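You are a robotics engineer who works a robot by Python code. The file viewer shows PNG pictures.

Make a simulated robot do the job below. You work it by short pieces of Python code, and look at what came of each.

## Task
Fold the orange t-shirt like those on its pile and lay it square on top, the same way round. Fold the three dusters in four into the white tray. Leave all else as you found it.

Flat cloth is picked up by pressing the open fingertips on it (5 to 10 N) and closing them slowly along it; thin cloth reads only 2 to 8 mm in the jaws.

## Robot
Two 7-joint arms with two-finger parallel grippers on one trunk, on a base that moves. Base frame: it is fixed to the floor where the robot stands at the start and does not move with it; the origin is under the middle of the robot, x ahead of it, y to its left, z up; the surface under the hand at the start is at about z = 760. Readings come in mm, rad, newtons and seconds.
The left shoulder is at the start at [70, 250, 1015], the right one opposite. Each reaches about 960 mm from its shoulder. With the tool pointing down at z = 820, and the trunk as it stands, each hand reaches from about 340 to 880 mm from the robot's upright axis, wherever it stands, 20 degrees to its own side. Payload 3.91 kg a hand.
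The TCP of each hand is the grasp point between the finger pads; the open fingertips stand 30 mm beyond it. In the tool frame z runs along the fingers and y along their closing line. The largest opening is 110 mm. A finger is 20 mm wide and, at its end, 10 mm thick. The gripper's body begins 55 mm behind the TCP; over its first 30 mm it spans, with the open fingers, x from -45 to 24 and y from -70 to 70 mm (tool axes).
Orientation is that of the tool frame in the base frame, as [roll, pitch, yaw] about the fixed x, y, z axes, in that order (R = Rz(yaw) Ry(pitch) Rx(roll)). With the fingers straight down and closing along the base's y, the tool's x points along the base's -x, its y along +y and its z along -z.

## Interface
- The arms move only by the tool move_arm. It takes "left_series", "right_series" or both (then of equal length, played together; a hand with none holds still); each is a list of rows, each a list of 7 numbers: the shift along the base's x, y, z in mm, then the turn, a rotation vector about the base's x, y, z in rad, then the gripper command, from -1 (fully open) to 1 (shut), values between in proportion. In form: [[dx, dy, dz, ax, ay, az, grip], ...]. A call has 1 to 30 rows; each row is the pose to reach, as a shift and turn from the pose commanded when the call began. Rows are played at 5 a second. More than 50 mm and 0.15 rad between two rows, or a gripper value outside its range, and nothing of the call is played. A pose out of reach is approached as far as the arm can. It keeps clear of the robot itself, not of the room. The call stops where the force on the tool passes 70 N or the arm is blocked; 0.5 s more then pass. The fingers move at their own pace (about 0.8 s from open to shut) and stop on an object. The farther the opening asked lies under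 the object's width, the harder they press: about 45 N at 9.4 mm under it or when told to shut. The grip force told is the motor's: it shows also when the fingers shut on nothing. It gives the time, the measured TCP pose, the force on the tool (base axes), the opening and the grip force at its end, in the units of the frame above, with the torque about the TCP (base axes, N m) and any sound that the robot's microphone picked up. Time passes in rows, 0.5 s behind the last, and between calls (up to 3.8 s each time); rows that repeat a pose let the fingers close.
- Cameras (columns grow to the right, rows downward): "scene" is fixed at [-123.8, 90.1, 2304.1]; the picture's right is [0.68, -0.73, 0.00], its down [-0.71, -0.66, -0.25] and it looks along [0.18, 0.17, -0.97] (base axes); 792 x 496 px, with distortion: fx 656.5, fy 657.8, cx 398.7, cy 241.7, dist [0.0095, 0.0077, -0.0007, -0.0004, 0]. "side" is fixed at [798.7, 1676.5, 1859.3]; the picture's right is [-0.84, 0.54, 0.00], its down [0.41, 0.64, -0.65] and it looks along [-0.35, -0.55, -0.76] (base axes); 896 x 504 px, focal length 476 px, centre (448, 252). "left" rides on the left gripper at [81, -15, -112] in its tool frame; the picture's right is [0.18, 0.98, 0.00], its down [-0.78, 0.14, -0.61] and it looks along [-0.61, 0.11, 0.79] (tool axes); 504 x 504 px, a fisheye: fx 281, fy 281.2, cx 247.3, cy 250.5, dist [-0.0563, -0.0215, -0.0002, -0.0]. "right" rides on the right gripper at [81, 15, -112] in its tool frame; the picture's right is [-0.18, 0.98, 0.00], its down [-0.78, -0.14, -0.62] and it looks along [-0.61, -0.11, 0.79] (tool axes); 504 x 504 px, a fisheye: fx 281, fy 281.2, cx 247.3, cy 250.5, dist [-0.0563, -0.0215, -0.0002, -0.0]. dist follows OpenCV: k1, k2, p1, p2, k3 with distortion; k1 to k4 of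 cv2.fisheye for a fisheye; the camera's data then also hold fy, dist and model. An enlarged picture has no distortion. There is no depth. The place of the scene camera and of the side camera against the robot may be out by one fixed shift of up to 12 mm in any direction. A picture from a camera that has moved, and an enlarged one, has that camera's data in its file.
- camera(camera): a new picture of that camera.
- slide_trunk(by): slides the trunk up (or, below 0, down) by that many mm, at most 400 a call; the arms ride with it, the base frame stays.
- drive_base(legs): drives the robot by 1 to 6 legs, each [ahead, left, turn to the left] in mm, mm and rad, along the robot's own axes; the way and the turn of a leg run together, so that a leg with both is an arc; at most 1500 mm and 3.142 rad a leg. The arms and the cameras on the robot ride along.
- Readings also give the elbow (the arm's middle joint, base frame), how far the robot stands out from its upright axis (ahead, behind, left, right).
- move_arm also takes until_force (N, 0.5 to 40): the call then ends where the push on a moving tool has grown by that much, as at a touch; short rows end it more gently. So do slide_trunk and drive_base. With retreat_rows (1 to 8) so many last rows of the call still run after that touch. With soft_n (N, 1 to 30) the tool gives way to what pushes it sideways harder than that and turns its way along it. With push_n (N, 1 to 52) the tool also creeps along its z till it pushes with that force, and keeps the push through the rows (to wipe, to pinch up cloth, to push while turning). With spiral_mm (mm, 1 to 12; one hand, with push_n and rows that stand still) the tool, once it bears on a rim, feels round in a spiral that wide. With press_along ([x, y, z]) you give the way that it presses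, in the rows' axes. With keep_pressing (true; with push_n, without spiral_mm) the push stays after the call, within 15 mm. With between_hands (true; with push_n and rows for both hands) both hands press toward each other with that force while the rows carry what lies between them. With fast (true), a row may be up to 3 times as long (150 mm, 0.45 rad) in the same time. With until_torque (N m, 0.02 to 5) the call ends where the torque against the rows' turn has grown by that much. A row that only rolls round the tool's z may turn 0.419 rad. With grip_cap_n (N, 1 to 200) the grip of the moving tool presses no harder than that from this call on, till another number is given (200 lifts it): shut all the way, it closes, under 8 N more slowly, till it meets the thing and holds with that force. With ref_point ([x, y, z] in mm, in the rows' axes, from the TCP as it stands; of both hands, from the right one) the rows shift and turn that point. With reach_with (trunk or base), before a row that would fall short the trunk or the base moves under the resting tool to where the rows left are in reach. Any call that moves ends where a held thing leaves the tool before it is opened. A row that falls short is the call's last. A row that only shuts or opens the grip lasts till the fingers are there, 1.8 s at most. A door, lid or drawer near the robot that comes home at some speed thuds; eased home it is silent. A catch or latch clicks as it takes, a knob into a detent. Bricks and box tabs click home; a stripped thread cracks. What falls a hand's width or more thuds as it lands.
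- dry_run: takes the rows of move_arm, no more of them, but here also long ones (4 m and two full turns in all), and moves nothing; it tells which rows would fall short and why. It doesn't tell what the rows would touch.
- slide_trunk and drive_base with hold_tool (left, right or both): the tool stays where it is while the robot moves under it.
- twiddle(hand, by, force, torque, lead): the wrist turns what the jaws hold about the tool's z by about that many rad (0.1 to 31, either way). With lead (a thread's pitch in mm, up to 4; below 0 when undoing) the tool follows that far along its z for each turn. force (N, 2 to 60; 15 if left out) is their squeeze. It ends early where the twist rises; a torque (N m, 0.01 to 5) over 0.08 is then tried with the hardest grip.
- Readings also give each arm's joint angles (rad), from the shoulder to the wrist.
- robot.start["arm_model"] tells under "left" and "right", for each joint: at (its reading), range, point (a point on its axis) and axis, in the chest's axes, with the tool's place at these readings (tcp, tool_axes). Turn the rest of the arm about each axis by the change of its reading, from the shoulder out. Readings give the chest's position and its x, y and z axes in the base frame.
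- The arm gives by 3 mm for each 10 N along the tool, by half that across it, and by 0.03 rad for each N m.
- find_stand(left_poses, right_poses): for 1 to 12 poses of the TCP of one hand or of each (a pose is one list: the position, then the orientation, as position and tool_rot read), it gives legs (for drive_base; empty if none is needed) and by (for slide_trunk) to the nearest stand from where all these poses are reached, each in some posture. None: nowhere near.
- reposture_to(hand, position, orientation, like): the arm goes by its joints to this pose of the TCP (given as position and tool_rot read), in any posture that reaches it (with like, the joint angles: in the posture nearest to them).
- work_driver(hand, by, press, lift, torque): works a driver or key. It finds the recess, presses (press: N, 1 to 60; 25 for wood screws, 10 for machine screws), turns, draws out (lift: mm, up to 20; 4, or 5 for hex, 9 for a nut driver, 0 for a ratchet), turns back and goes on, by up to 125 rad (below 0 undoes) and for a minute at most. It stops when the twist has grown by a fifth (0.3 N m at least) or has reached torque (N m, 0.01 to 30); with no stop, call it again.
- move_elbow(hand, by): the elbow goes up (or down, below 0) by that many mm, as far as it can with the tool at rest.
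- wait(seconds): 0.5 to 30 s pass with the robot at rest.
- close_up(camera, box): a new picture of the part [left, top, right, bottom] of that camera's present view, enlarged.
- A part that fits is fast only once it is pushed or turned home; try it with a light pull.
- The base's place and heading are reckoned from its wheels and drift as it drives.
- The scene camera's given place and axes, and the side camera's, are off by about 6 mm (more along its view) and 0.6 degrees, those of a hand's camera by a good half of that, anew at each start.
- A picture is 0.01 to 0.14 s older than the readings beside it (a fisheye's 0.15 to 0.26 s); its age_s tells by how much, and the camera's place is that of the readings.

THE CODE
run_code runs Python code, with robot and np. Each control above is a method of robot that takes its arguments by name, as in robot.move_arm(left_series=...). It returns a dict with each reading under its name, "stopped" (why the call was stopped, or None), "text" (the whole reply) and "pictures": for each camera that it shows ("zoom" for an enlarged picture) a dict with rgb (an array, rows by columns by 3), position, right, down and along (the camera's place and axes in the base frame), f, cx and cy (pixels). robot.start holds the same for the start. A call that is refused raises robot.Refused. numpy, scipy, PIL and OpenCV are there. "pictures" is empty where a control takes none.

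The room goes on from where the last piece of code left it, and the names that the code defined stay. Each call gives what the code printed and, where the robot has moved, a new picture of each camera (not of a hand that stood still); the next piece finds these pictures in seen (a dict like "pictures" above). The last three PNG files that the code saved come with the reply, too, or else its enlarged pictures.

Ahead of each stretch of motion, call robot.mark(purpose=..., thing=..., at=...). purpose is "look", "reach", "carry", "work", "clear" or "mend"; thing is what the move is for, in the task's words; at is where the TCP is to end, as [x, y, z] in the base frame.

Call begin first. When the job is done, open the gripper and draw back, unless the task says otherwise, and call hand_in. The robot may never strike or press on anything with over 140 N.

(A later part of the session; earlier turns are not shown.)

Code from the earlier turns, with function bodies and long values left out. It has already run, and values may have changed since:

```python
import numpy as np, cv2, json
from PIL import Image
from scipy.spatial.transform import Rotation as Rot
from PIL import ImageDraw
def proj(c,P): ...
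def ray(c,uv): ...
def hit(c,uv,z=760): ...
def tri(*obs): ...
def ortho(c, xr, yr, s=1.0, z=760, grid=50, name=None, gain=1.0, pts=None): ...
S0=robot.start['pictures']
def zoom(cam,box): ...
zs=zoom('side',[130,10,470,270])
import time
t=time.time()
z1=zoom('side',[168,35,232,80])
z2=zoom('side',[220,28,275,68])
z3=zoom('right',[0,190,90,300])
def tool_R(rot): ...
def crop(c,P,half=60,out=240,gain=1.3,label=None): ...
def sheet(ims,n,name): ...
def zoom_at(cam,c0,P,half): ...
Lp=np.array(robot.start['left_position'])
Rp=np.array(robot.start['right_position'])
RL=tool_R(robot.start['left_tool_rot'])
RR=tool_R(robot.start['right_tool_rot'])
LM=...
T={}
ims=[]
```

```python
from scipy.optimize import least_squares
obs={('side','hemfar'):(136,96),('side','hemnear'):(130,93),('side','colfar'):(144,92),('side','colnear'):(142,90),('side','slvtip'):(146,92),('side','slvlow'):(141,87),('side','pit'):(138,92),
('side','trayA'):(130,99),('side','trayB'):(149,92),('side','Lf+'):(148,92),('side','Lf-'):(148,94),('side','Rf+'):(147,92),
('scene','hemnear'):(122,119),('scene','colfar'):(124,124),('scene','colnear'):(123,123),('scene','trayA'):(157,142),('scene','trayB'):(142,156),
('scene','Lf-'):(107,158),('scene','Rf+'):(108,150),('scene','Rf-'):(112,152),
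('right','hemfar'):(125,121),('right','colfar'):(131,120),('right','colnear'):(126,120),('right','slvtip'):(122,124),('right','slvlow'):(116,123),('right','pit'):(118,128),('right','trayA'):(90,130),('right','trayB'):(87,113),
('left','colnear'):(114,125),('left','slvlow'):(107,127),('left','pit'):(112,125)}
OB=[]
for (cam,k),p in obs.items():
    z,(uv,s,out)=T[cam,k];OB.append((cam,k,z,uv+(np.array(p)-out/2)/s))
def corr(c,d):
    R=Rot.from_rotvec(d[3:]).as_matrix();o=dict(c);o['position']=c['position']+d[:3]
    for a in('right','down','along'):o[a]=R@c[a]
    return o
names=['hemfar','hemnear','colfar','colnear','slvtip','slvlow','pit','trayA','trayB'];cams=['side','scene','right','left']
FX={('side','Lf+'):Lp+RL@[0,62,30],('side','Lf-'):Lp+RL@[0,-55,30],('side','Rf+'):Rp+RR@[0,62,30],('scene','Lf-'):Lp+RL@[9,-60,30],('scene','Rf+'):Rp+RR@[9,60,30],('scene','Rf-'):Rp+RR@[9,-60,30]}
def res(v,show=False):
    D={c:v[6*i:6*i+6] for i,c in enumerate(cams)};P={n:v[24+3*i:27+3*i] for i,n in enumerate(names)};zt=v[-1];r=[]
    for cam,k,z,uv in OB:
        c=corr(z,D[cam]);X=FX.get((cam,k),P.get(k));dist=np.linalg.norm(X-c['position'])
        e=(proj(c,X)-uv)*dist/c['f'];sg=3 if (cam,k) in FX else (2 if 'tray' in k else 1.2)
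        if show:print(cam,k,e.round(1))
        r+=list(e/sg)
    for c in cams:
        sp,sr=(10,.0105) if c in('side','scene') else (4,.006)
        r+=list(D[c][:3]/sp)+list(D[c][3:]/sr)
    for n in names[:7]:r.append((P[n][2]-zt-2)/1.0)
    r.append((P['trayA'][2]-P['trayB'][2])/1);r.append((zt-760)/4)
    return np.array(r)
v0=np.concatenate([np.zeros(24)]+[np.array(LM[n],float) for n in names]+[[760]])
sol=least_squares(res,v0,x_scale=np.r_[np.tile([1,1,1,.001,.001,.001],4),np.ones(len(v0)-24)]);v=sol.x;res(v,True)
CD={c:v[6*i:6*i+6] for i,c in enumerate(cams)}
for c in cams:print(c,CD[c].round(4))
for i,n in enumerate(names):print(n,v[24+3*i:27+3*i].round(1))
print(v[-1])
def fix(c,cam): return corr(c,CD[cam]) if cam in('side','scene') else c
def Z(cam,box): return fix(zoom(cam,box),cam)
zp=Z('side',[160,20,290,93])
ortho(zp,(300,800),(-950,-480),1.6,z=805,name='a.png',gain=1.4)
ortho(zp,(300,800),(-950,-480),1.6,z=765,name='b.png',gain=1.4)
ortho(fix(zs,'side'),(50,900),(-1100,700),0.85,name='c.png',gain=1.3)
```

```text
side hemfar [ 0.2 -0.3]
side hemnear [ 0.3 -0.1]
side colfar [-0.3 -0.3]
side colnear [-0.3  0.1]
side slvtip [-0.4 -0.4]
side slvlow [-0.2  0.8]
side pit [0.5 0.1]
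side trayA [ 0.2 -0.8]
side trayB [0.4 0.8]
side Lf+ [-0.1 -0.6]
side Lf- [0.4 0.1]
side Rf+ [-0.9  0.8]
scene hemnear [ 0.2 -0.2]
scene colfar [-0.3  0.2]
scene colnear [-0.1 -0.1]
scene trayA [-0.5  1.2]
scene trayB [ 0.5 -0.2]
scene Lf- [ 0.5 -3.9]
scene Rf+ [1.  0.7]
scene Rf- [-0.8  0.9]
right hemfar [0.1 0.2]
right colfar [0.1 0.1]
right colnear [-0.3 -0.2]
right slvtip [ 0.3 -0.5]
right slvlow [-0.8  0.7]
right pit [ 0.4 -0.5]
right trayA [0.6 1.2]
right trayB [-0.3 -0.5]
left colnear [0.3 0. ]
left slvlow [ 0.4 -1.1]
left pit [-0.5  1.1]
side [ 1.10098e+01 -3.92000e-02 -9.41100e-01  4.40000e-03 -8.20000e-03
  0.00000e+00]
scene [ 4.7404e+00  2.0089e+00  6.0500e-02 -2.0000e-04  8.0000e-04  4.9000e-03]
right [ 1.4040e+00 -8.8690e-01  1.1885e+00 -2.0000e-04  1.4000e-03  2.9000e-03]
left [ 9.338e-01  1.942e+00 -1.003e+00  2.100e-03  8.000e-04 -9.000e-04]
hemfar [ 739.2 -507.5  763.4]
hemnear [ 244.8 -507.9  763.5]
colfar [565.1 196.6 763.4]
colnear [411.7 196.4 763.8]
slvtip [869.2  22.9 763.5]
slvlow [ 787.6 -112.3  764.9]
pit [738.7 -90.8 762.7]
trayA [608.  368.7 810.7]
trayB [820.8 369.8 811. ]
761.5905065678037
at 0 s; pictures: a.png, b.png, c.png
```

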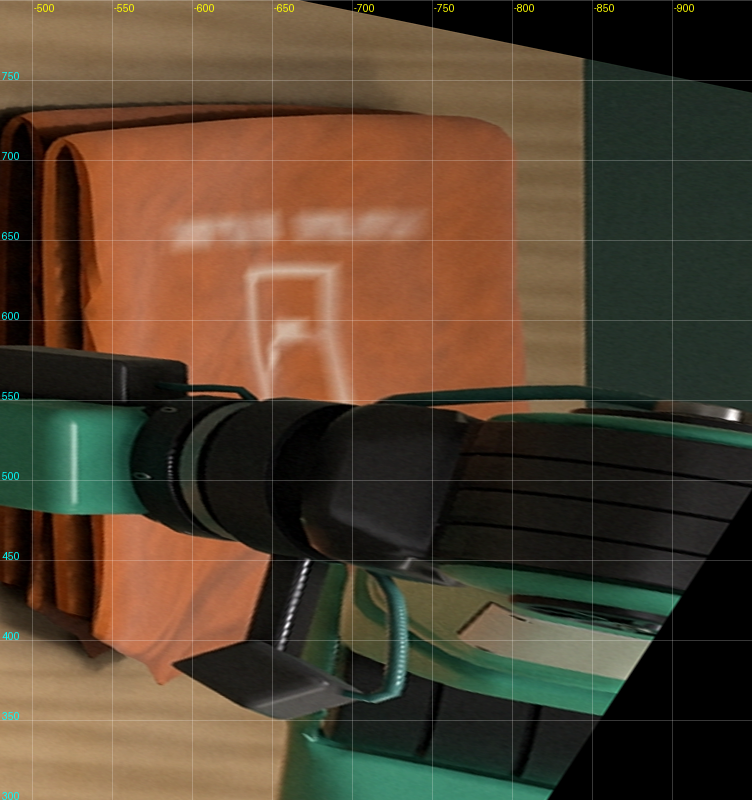

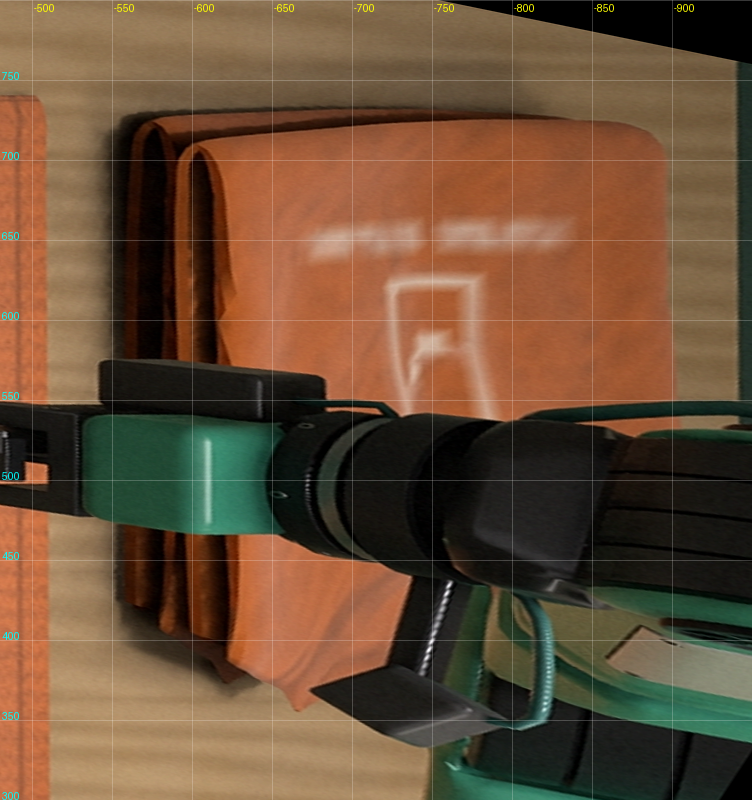

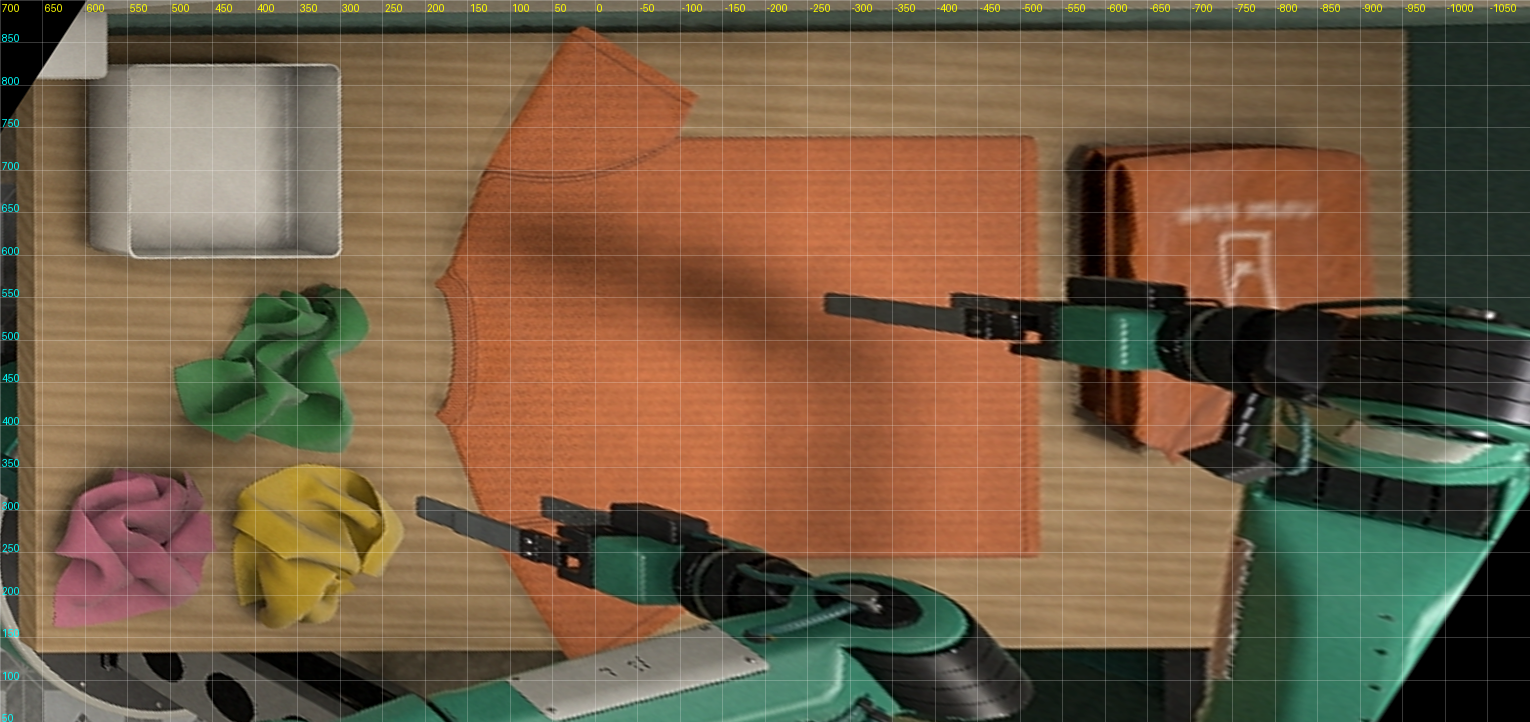

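```python
za=Z('scene',[500,0,792,183]);Image.fromarray(np.clip(za['rgb']*1.8,0,255).astype(np.uint8)).save('a.png')
zb=Z('side',[0,0,450,253]);Image.fromarray(np.clip(zb['rgb']*1.8,0,255).astype(np.uint8)).save('b.png')
zc=Z('side',[100,170,400,339]);Image.fromarray(np.clip(zc['rgb']*1.5,0,255).astype(np.uint8)).save('c.png')
```

```text
at 0 s; pictures: a.png, b.png, c.png
```

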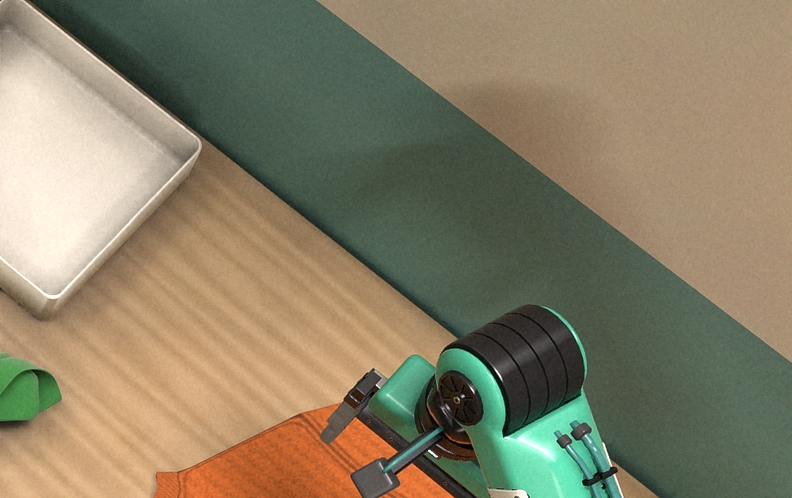

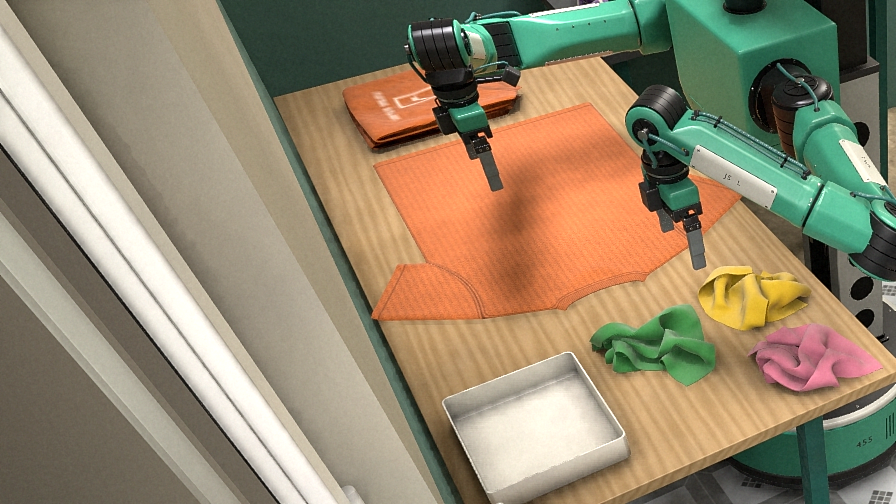

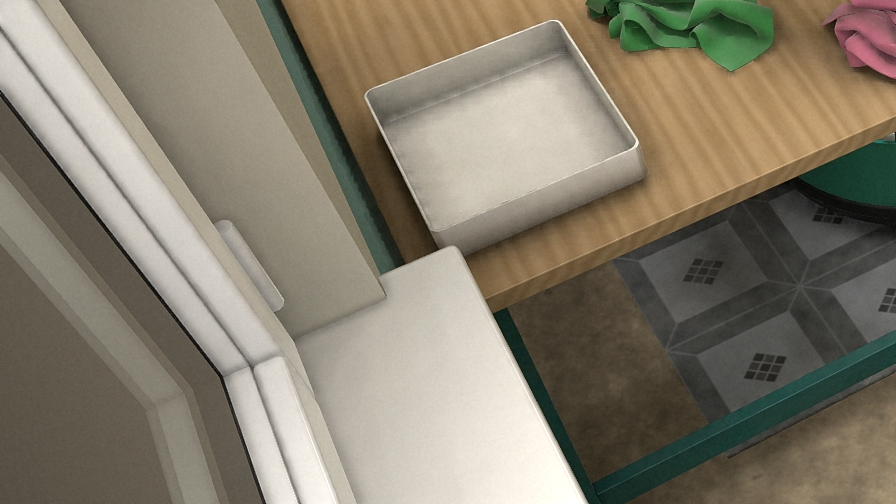

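```python
def line_y(c1,p1,c2,p2):
    d1=ray(c1,p1);d2=ray(c2,p2);a=c1['position'];b=c2['position']
    t=np.linalg.solve(np.array([[d1[0],-d2[0]],[d1[2],-d2[2]]]),(b-a)[[0,2]]);return (a+t[0]*d1).round(1),(b+t[1]*d2).round(1)
print(line_y(za,(318,0),zb,(330,258)),line_y(za,(792,364),zb,(216,0)),line_y(za,(550,177),zc,(258,0)))
for z in(800,850,900,950,1000):print(z,hit(zc,(456,246),z).round(),hit(zc,(386,299),z).round())
print([hit(zc,p,811).round() for p in[(556,20),(365,92),(436,232),(640,145)]])
def rpy(R): return Rot.from_matrix(R).as_euler('xyz')
R0=np.diag([-1.,1,-1])
def ori(yaw=0,tilt=0,tdir=0):
    # yaw deg about z from the home orientation; then the fingers lean by tilt deg to point toward azimuth tdir
    a=np.radians(tdir);ax=np.array([np.sin(a),-np.cos(a),0])
    return Rot.from_rotvec(ax*np.radians(tilt)).as_matrix()@Rot.from_euler('z',yaw,degrees=True).as_matrix()@R0
print(ori(0,20,0)[:,2])
def pose(p,R): return [float(a) for a in p]+[float(a) for a in rpy(R)]
for tl in (0,15,25):
  for yaw in (0,-60,-90):
    r=robot.find_stand(left_poses=[pose((835,10,792),ori(yaw,tl,0)),pose((430,10,800),ori(yaw,50,0))],right_poses=[pose((722,-485,792),ori(90,0,0)),pose((540,-485,800),ori(90,45,0))])
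    print(tl,yaw,r['text'] if r else r)
```

```text
(array([873.6, 350. , 998.5]), array([873.6, 197. , 998.5])) (array([ 874.6, -125.8,  996.8]), array([ 874.6, -910.9,  996.8])) (array([ 866.6,  111.1, 1008.6]), array([ 866.6,  438.6, 1008.6]))
800 [808. 619. 800.] [885. 647. 800.]
850 [808. 669. 850.] [881. 696. 850.]
900 [808. 719. 900.] [878. 744. 900.]
950 [808. 769. 950.] [874. 793. 950.]
1000 [ 809.  819. 1000.] [ 871.  842. 1000.]
[array([610., 368., 811.]), array([821., 367., 811.]), array([819., 602., 811.]), array([607., 600., 811.])]
[ 0.34202014  0.         -0.93969262]
0 0 legs: [[150.0, -150.0, 0.0], [0.0, 0.0, -0.262]]
by: 200.0
0 -60 legs: [[150.0, -150.0, 0.0], [0.0, 0.0, -0.262]]
by: 200.0
0 -90 legs: [[150.0, -150.0, 0.0], [0.0, 0.0, -0.262]]
by: 200.0
15 0 legs: [[150.0, -150.0, 0.0]]
by: 200.0
15 -60 legs: [[150.0, -150.0, 0.0]]
by: 200.0
15 -90 legs: [[150.0, -150.0, 0.0]]
by: 200.0
25 0 legs: [[150.0, -75.0, 0.0]]
by: 200.0
25 -60 legs: [[150.0, -75.0, 0.0]]
by: 200.0
25 -90 legs: [[150.0, -75.0, 0.0]]
by: 200.0
at 0 s; pictures: scene, side
```

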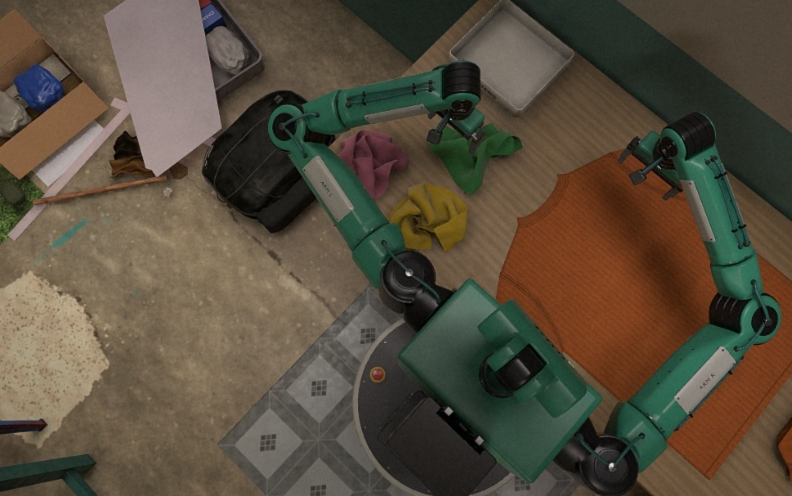

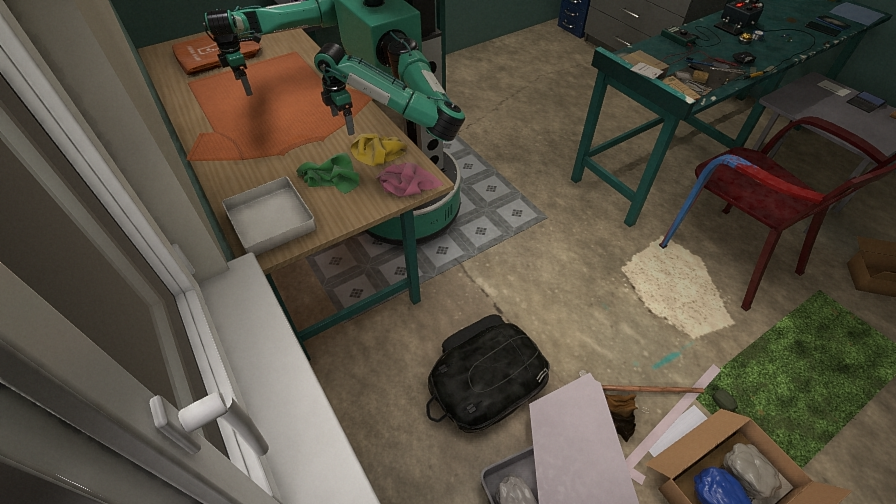

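```python
from scipy.spatial.transform import Slerp, RotationSpline
from scipy.interpolate import PchipInterpolator, CubicSpline
ST=dict(robot.start); GR={'left':110.,'right':110.}; TZ=761.0
def upd(r,show=True):
    for k,v in r.items():
        if k not in('pictures','text'):ST[k]=v
    if show:
        print('t',r.get('time'),'stopped',r.get('stopped'))
        for h in('left','right'):
            p,R=cur(h);print(' ',h,'tip',(p+30*R[:,2]).round(1),'F',np.round(r[h+'_contact_force'],1),'open',r[h+'_opening'],'gf',r[h+'_grasp_force'],'q',np.round(r[h+'_joint angles'],2))
        ex=[l for l in r['text'].split('\n') if not any(l.startswith(a) for a in('time','left_','right_','trunk tr','robot x','stands','chest'))]
        if ex:print('  ',' | '.join(ex))
    return r
def cur(h): return np.array(ST[h+'_position'],float),tool_R(ST[h+'_tool_rot'])
def tip(h): p,R=cur(h);return p+30*R[:,2]
def gv(w): return float(np.clip(1-2*w/110,-1,1))
def plan(L=None,Rr=None,step=42,astep=.13,nmin=1,start=None,ease=True):
    # way points (tip xyz, R or None, opening or None); both lists of one length; smooth path through them
    H={h:w for h,w in(('left',L),('right',Rr)) if w};F={}
    for h,w in H.items():
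        p,R=start[h][:2] if start else cur(h);P=[p+30*R[:,2]];Rs=[R];G=[start[h][2] if start else GR[h]]
        for a in w:
            P.append(np.array(a[0],float));Rs.append(a[1] if len(a)>1 and a[1] is not None else Rs[-1]);G.append(a[2] if len(a)>2 and a[2] is not None else G[-1])
        F[h]=(np.array(P),Rot.from_matrix(np.array(Rs)),np.array(G,float))
    n=len(next(iter(F.values()))[0]);d=np.zeros(n-1)
    for P,Rs,G in F.values():
        d=np.maximum(d,np.linalg.norm(np.diff(P,axis=0),axis=1)/step);d=np.maximum(d,(Rs[1:]*Rs[:-1].inv()).magnitude()/astep)
    u=np.r_[0,np.cumsum(np.maximum(d,.3))];N=max(nmin,int(np.ceil(u[-1])))
    while True:
        s=np.arange(N+1)/N
        if ease and N>=4: s=s-0.25*np.sin(2*np.pi*s)/(2*np.pi)*1.6
        t=np.clip(s*u[-1],0,u[-1]);out={};ok=True
        for h,(P,Rs,G) in F.items():
            Rt=Slerp(u,Rs)(t);Pt=PchipInterpolator(u,P)(t)-30*Rt.as_matrix()[:,:,2];Gt=np.interp(t,u,G)
            if np.linalg.norm(np.diff(Pt,axis=0),axis=1).max()>min(48.5,step*1.25) or (Rt[1:]*Rt[:-1].inv()).magnitude().max()>.145:ok=False
            out[h]=(Pt[1:],Rt[1:],Gt[1:])
        if ok:return out
        N+=1
def rows(tr,i,j,base):
    o={}
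    for h,(P,Rs,G) in tr.items():
        p,R=base[h];o[h+'_series']=[[*map(float,P[k]-p),*map(float,(Rs[k]*Rot.from_matrix(R).inv()).as_rotvec()),gv(G[k])] for k in range(i,j)]
    return o
def play(tr,show=True,**kw):
    N=len(next(iter(tr.values()))[0]);base={h:cur(h) for h in tr};nc=int(np.ceil(N/30));cut=np.linspace(0,N,nc+1).round().astype(int)
    for i,j in zip(cut[:-1],cut[1:]):
        r=robot.move_arm(**rows(tr,i,j,base),**kw);upd(r,show and (j==N or bool(r['stopped'])))
        for h in tr:GR[h]=float(tr[h][2][j-1]);base[h]=(tr[h][0][j-1],tr[h][1][j-1].as_matrix())
        if r['stopped']:break
    return r
def go(L=None,Rr=None,step=42,nmin=1,astep=.13,**kw): return play(plan(L,Rr,step=step,nmin=nmin,astep=astep),**kw)
def dry(L=None,Rr=None,shift=(0,0,0)):
    o={}
    for h,w in(('left',L),('right',Rr)):
        if not w:continue
        p,R=cur(h);Rl=R;rs=[]
        for a in w:
            Rl=a[1] if len(a)>1 and a[1] is not None else Rl
            rs.append([*map(float,np.array(a[0])-shift-30*Rl[:,2]-p),*map(float,Rot.from_matrix(Rl@R.T).as_rotvec()),0.])
        o[h+'_series']=rs
    r=robot.dry_run(**o);print(r['text']);return r
def mark(purpose,thing,at): robot.mark(purpose=purpose,thing=thing,at=[float(a) for a in at])
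# own kinematics, to judge postures
AM=robot.start['arm_model']
def fk(h,q):
    m=AM[h];R=np.eye(3);t=np.zeros(3);pts=[]
    for i in range(7):
        a=np.array(m['axis'][i]);p=np.array(m['point'][i]);pts.append(R@p+t)
        Ri=Rot.from_rotvec(a/np.linalg.norm(a)*(q[i]-m['at'][i])).as_matrix();t=R@(p-Ri@p)+t;R=R@Ri
    return R@np.array(m['tcp'])+t,R@np.array(m['tool_axes']).T,np.array(pts)
for h in AM:
    pts=np.array(AM[h]['point']);print(h,np.linalg.norm(pts[3]-pts[1]),np.linalg.norm(pts[5]-pts[3]))
Lw=[((640,200,930),ori(0,8,0)),((815,10,830),ori(0,15,0)),((838,10,762),ori(0,15,0)),((780,10,860),ori(0,25,0)),((630,10,900),ori(0,35,0)),((490,10,850),ori(0,42,0)),((428,10,785),ori(0,45,0))]
Rw=[((660,-250,930),ori(-45)),((708,-488,830),ori(-90)),((708,-488,762),ori(-90)),((680,-488,800),ori(-90,12,0)),((630,-488,815),ori(-90,25,0)),((590,-488,800),ori(-90,35,0)),((574,-488,780),ori(-90,42,0))]
r=dry(Lw,Rw)
```

```text
left 400.45067111942757 370.5196486017981
right 400.55429095192574 370.5765373036993
every row is in reach
at 0 s; pictures: scene, side
```

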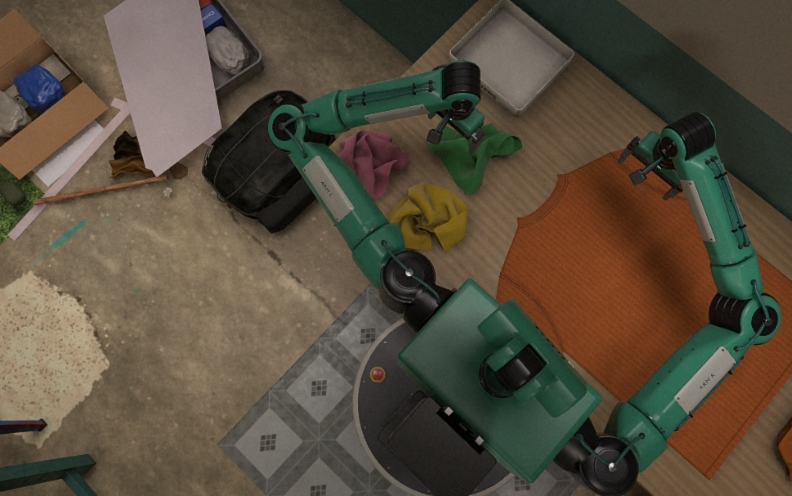

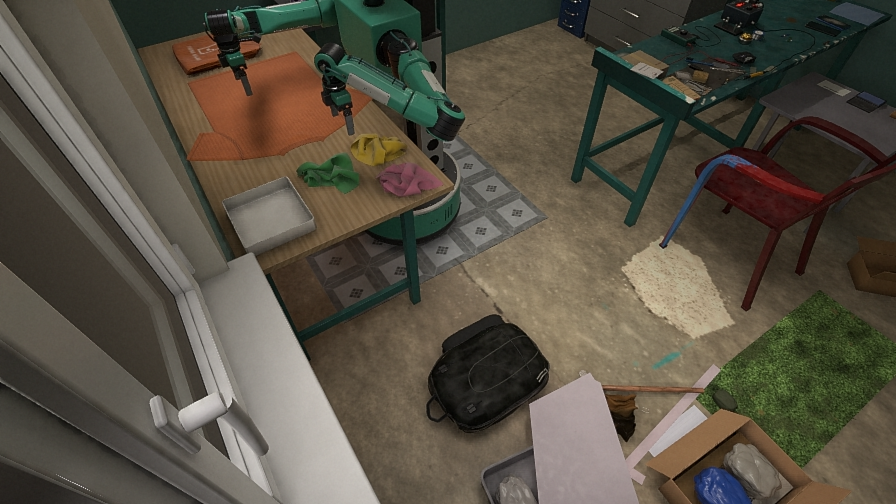

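```python
mark('reach','orange t-shirt',(815,10,860))
r=go([((610,235,925),ori(0,8,0),70),((818,12,835),ori(0,15,0),38)],[((660,-260,930),ori(-50),70),((705,-482,835),ori(-90),40)])
PA=r['pictures']
ortho(PA['right'],(350,880),(-900,-300),1.4,z=763,name='a.png',gain=1.2)
ortho(PA['left'],(600,900),(-200,200),2.2,z=763,name='b.png',gain=1.0)
zp=Z('side',[160,20,290,93]);Image.fromarray(np.clip(zp['rgb']*1.6,0,255).astype(np.uint8)).save('c.png')
```

```text
t 5.0 stopped None
  left tip [817.3  11.5 835.8] F [ 0.   0.1 -0.2] open 38.2 gf 0.0 q [ 1.56  0.04 -1.4   0.78  1.26 -1.49  0.74]
  right tip [ 704.5 -483.   836. ] F [-1.4  4.9  1. ] open 40.3 gf 0.1 q [ 1.65  0.89 -1.59  1.13  1.59 -1.63  1.81]
   left joints allow a turn about the tool's z of: [3.665, -2.269] | right joints allow a turn about the tool's z of: [1.222, -4.712]
Traceback (most recent call last):
  File "code10", line 5, in <module>
    ortho(PA['right'],(350,880),(-900,-300),1.4,z=763,name='a.png',gain=1.2)
          ~~^^^^^^^^^
KeyError: 'right'
at 5 s; pictures: scene, right, left, side
```

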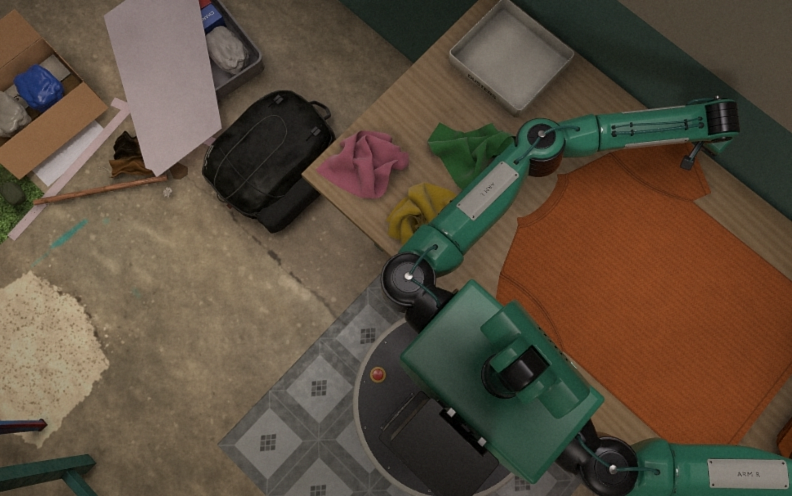

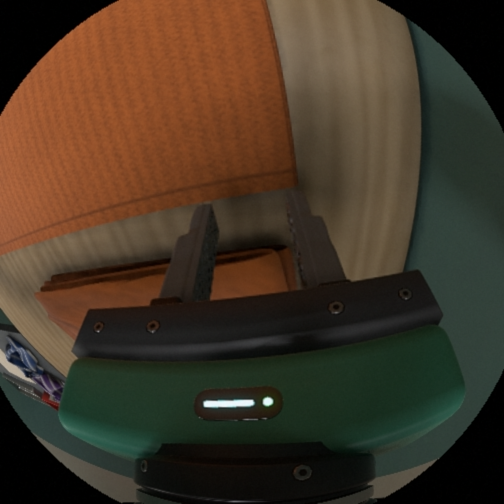

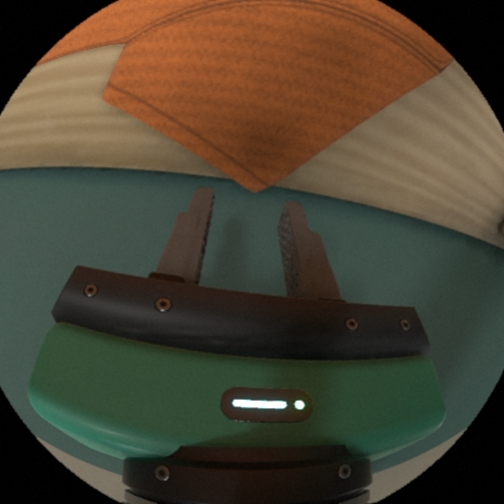

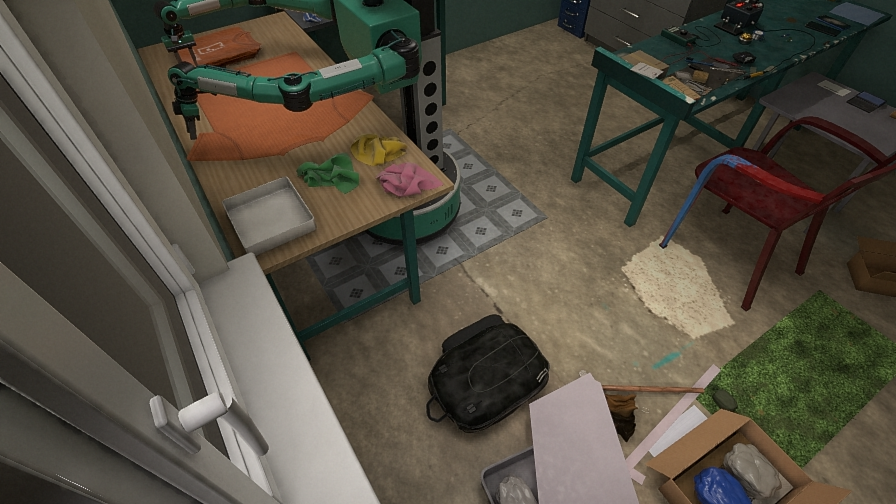

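```python
PA=dict(seen)
ortho(PA['right'],(350,880),(-750,-300),1.4,z=763,name='a.png',gain=1.2)
ortho(PA['left'],(650,900),(-150,150),2.5,z=763,name='b.png',gain=1.0)
zp=Z('side',[160,20,290,93]);Image.fromarray(np.clip(zp['rgb']*1.6,0,255).astype(np.uint8)).save('c.png')
```

```text
at 5 s; pictures: a.png, b.png, c.png
```

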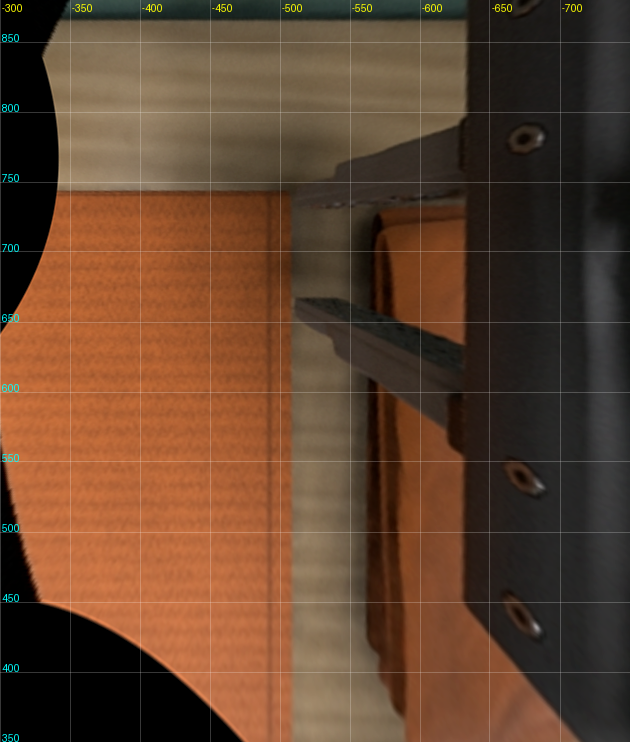

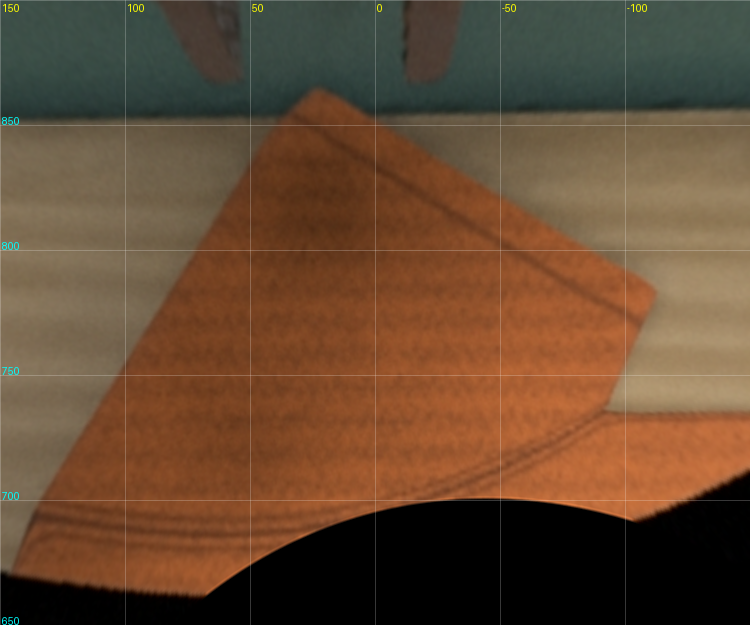

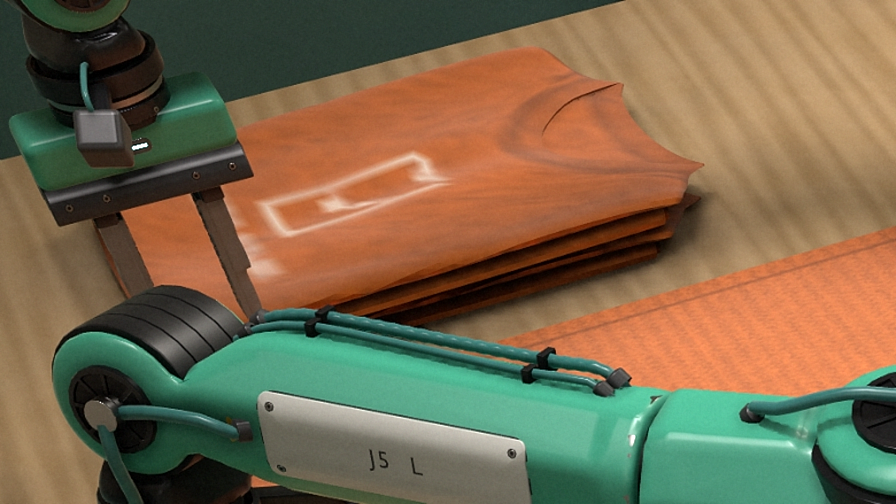

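```python
zr=zoom('right',[20,230,130,340]);Image.fromarray(np.clip(zr['rgb']*2.0,0,255).astype(np.uint8)).save('a.png')
zq=Z('scene',[712,420,792,470]);Image.fromarray(np.clip(zq['rgb']*1.8,0,255).astype(np.uint8)).save('b.png')
ortho(zp,(330,780),(-900,-500),1.8,z=792,name='c.png',gain=1.5)
```

```text
at 5 s; pictures: a.png, b.png, c.png
```

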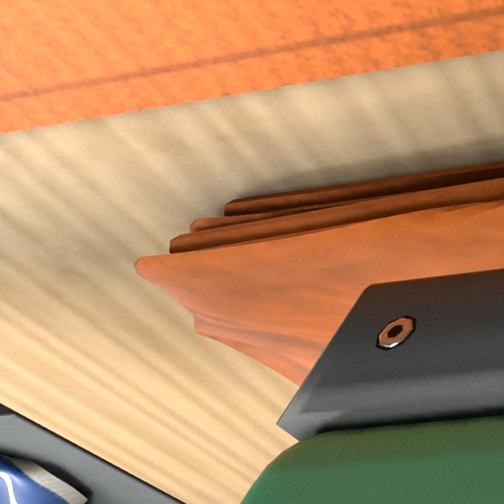

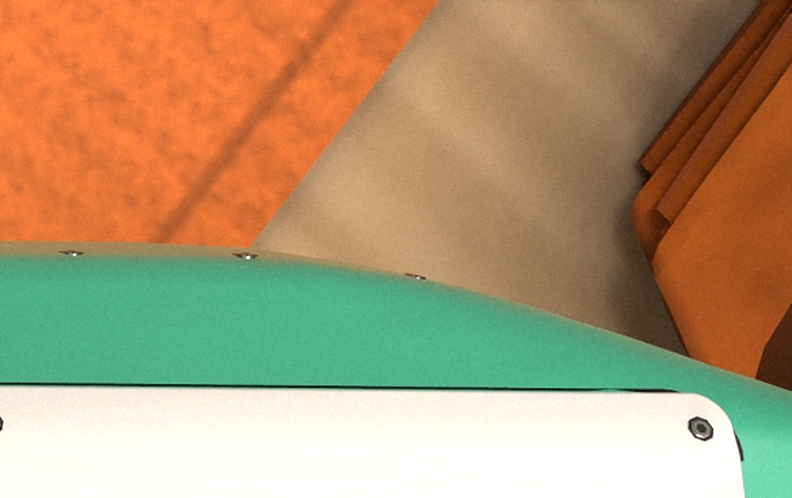

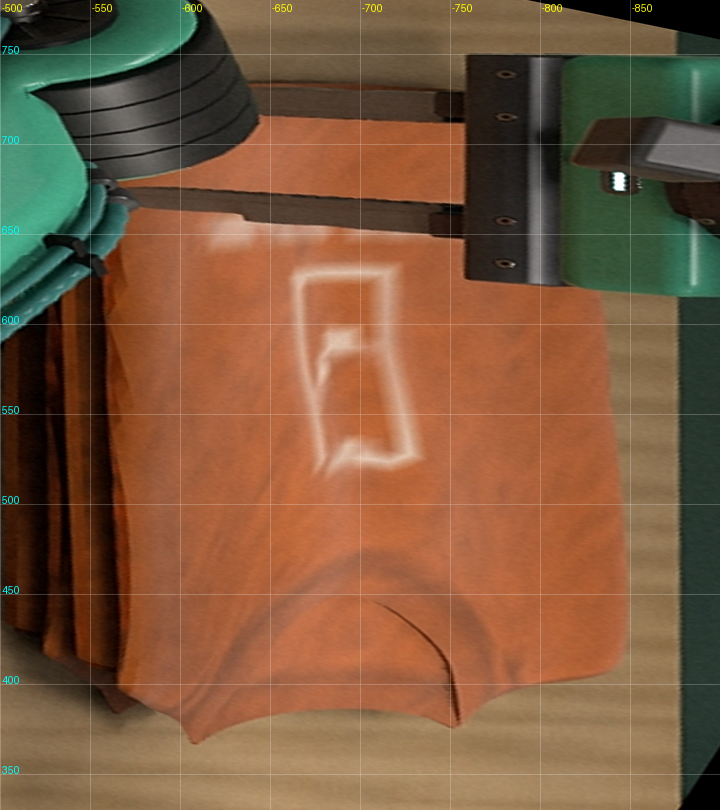

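```python
print('top shoulder',tri((zp,(682,203)),(zr,(136,267)),(zq,(655,262))))
print('top hem',tri((zp,(666,218)),(zr,(170,245)),(zq,(662,212))))
print('bot hem',tri((zp,(656,250)),(zr,(225,208)),(zq,(643,168))))
print('collar tip',tri((zp,(704,163)),(zr,(195,332))))
for z in (785,790,795,800):print(z,hit(zp,(535,47),z).round(),hit(zp,(622,84),z).round(),hit(zp,(704,163),z).round())
```

```text
top shoulder (array([ 396.78850842, -565.33005504,  793.05962641]), [1.7533327647976247, 3.100447945818778, 1.8070282291880668])
top hem (array([ 409.57140448, -563.06332959,  786.12648268]), [0.4439721654638966, 1.828775985930121, 1.5016074182982737])
bot hem (array([ 421.82517844, -562.83663664,  766.70858413]), [0.6092144839603771, 1.1773692023133888, 1.6438620127734103])
collar tip (array([ 361.6510396 , -630.98786949,  781.74910214]), [0.13034364318010516, 0.13034364318008532])
785 [ 407. -857.  785.] [ 373. -768.  785.] [ 363. -624.  785.]
790 [ 409. -845.  790.] [ 375. -756.  790.] [ 365. -614.  790.]
795 [ 411. -834.  795.] [ 377. -745.  795.] [ 367. -603.  795.]
800 [ 413. -822.  800.] [ 379. -734.  800.] [ 369. -592.  800.]
at 5 s; pictures: none, as the robot has not moved
```

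```python
def press(hands,n=7,nrows=4,**kw):
    o={h+'_series':[[0,0,0,0,0,0,gv(GR[h])]]*nrows for h in hands}
    return upd(robot.move_arm(**o,push_n=n,press_along=[0,0,-1],**kw))
mark('reach','orange t-shirt',(830,10,792))
r=go([((837,10,771),ori(0,15,0),38)],[((711,-490,769),ori(-90),40)],step=25)
r=press(['left','right'],7,4)
```

```text
t 6.1 stopped None
  left tip [836.5  10.2 771.1] F [0.  0.2 0.3] open 38.2 gf 0.1 q [ 1.48 -0.03 -1.41  0.63  1.22 -1.38  0.66]
  right tip [ 710.7 -490.2  769.2] F [-1.7  4.9  1.4] open 40.3 gf 0.0 q [ 1.56  0.88 -1.62  1.09  1.59 -1.52  1.78]
   left joints allow a turn about the tool's z of: [3.665, -2.443] | right joints allow a turn about the tool's z of: [1.222, -4.712]
t 7.3 stopped None
  left tip [836.9   9.9 761.4] F [-0.1 -0.5  4.7] open 38.2 gf 0.0 q [ 1.47 -0.03 -1.41  0.62  1.22 -1.37  0.66]
  right tip [ 710.6 -490.3  762.9] F [-1.7  4.7  1.3] open 40.3 gf 0.1 q [ 1.55  0.88 -1.62  1.09  1.59 -1.51  1.78]
   left joints allow a turn about the tool's z of: [3.665, -2.443] | right joints allow a turn about the tool's z of: [1.222, -4.712]
at 7 s; pictures: scene, right, left, side
```

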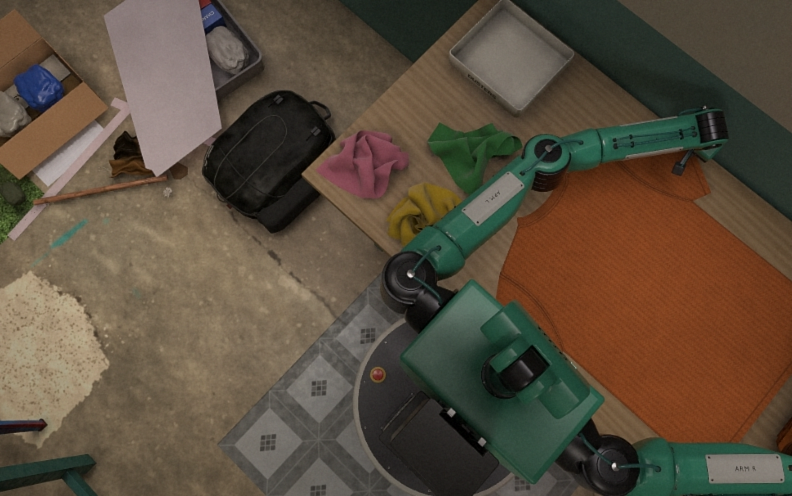

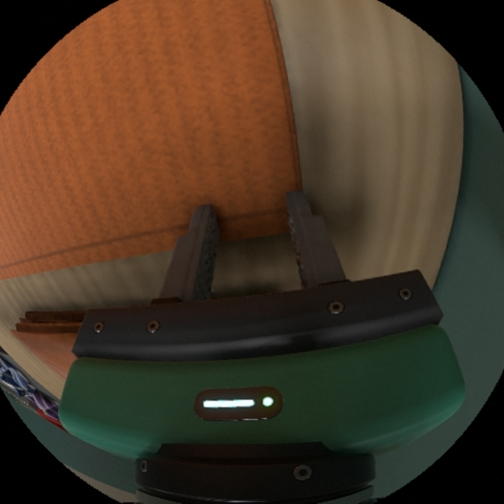

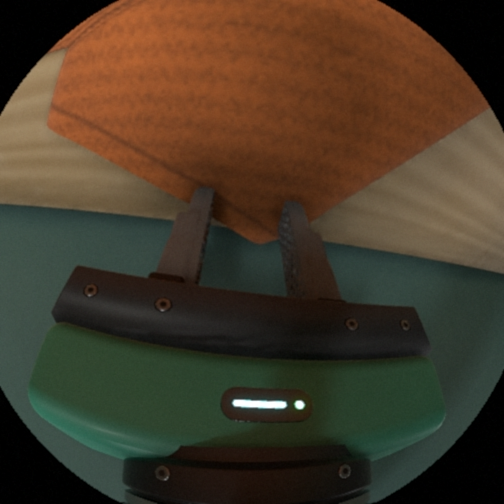

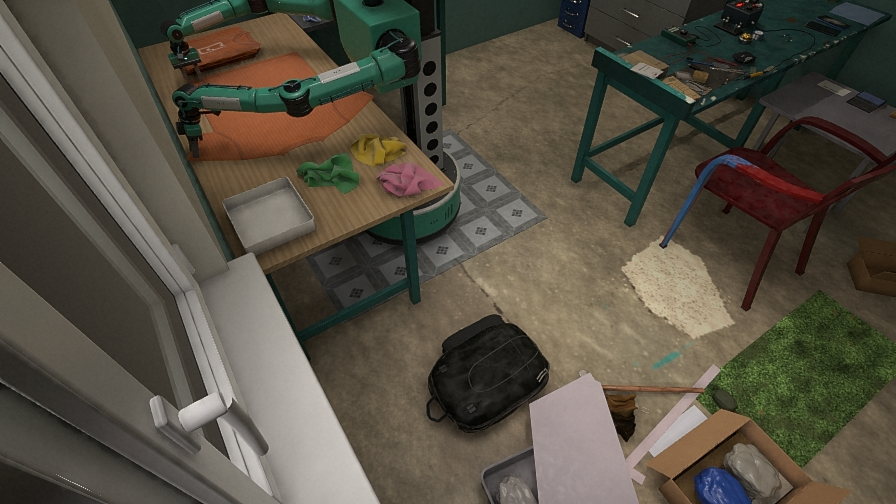

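```python
def pinch(shifts,n=7,still=4,nclose=7):
    o={}
    for h,s in shifts.items():
        w=GR[h];s=np.array(s,float)
        rs=[[0,0,0,0,0,0,gv(w)]]*still+[[*map(float,s*k/nclose),0,0,0,gv(w*(1-k/nclose))] for k in range(1,nclose+1)]
        o[h+'_series']=rs+[rs[-1]];GR[h]=0.
    return upd(robot.move_arm(**o,push_n=n,press_along=[0,0,-1]))
mark('work','orange t-shirt',cur('right')[0]+[-17,0,0])
r=pinch({'left':(0,0,0),'right':(-17,0,0)},7.5,still=5)
def hz(hands=('left','right'),box=(150,110,350,310),name='a.png',gain=1.5):
    sheet([Image.fromarray(np.clip(zoom(h,box)['rgb']*float(gain),0,255).astype(np.uint8)) for h in hands],len(hands),name)
hz()
```

```text
t 10.2 stopped None
  left tip [836.5  10.  761.3] F [ 0.1 -0.5  6.6] open 2.9 gf 45.1 q [ 1.46 -0.02 -1.41  0.64  1.21 -1.36  0.66]
  right tip [ 694.1 -489.3  760.1] F [0.  5.2 7.6] open 3.6 gf 45.0 q [ 1.54  0.92 -1.61  1.17  1.58 -1.5   1.81]
   left joints allow a turn about the tool's z of: [3.665, -2.443] | right joints allow a turn about the tool's z of: [1.222, -4.712]
at 10 s; pictures: scene, right, left, side, a.png
```

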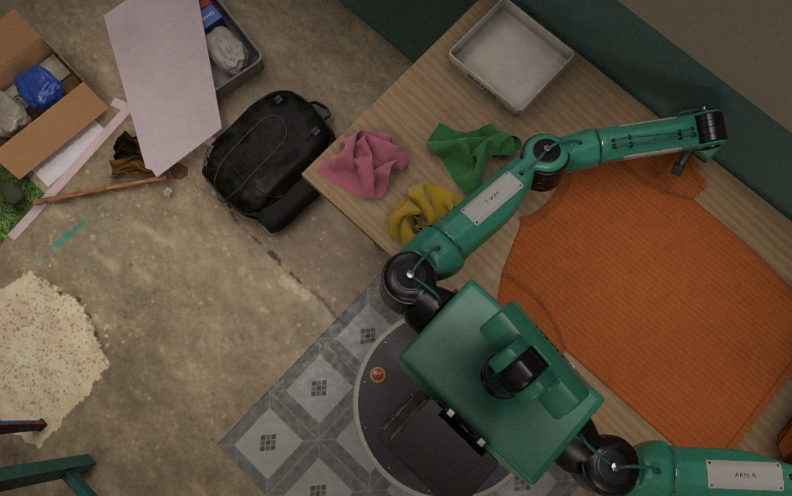

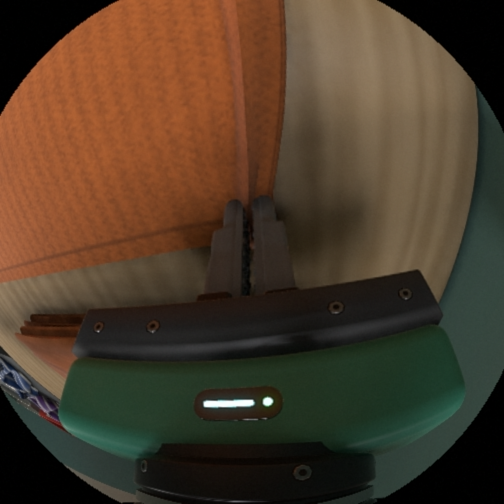

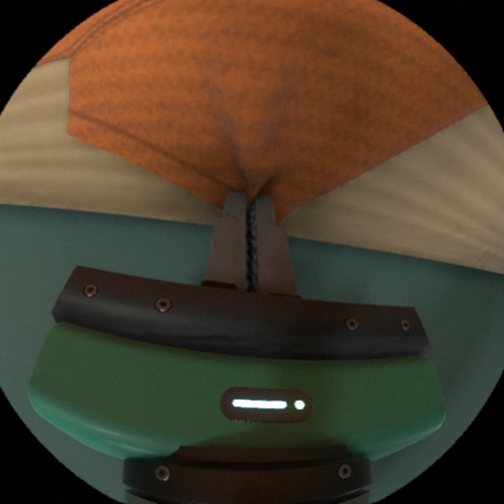

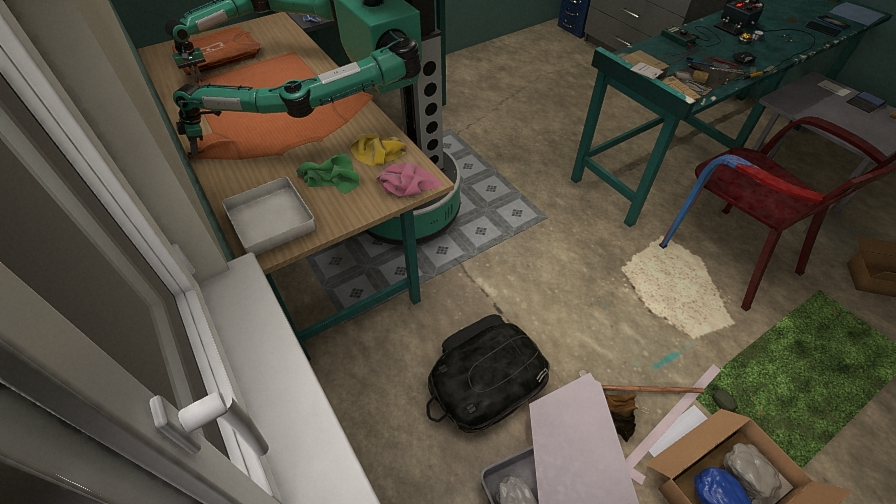

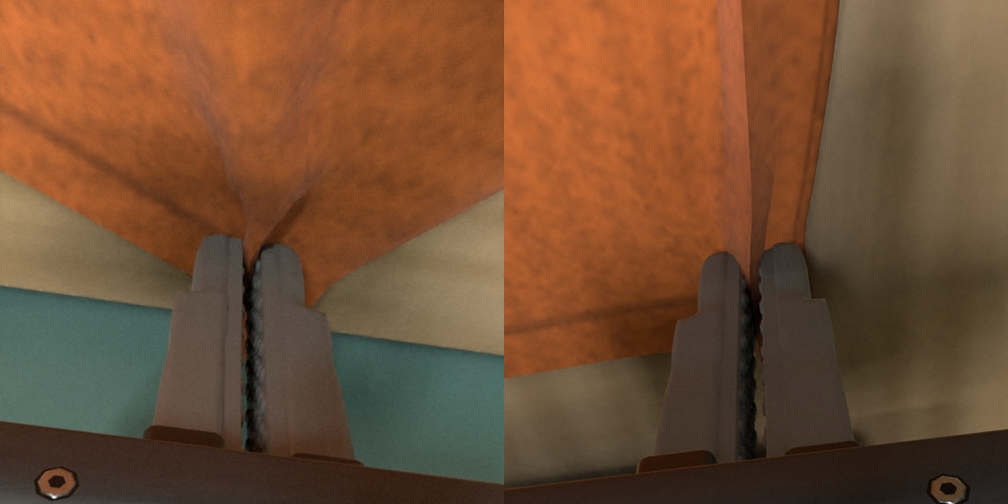

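```python
def top(cam='scene',xr=(100,900),yr=(-600,300),s=1.3,z=763,name='a.png',gain=1.4,grid=50,pts=None,ret=False):
    c0=fix(S0[cam],cam);uv=proj(c0,np.array([[x,y,z] for x in xr for y in yr]));H,W=c0['rgb'].shape[:2]
    l,t=np.maximum(uv.min(0),0);rr,b=np.minimum(uv.max(0),[W,H])
    c=Z(cam,[l,t,rr,b]);I=ortho(c,xr,yr,s,z,grid,name,gain,pts)
    return (c,I) if ret else c
c=top();c=top('side',name='b.png')
```

```text
at 10 s; pictures: a.png, b.png
```

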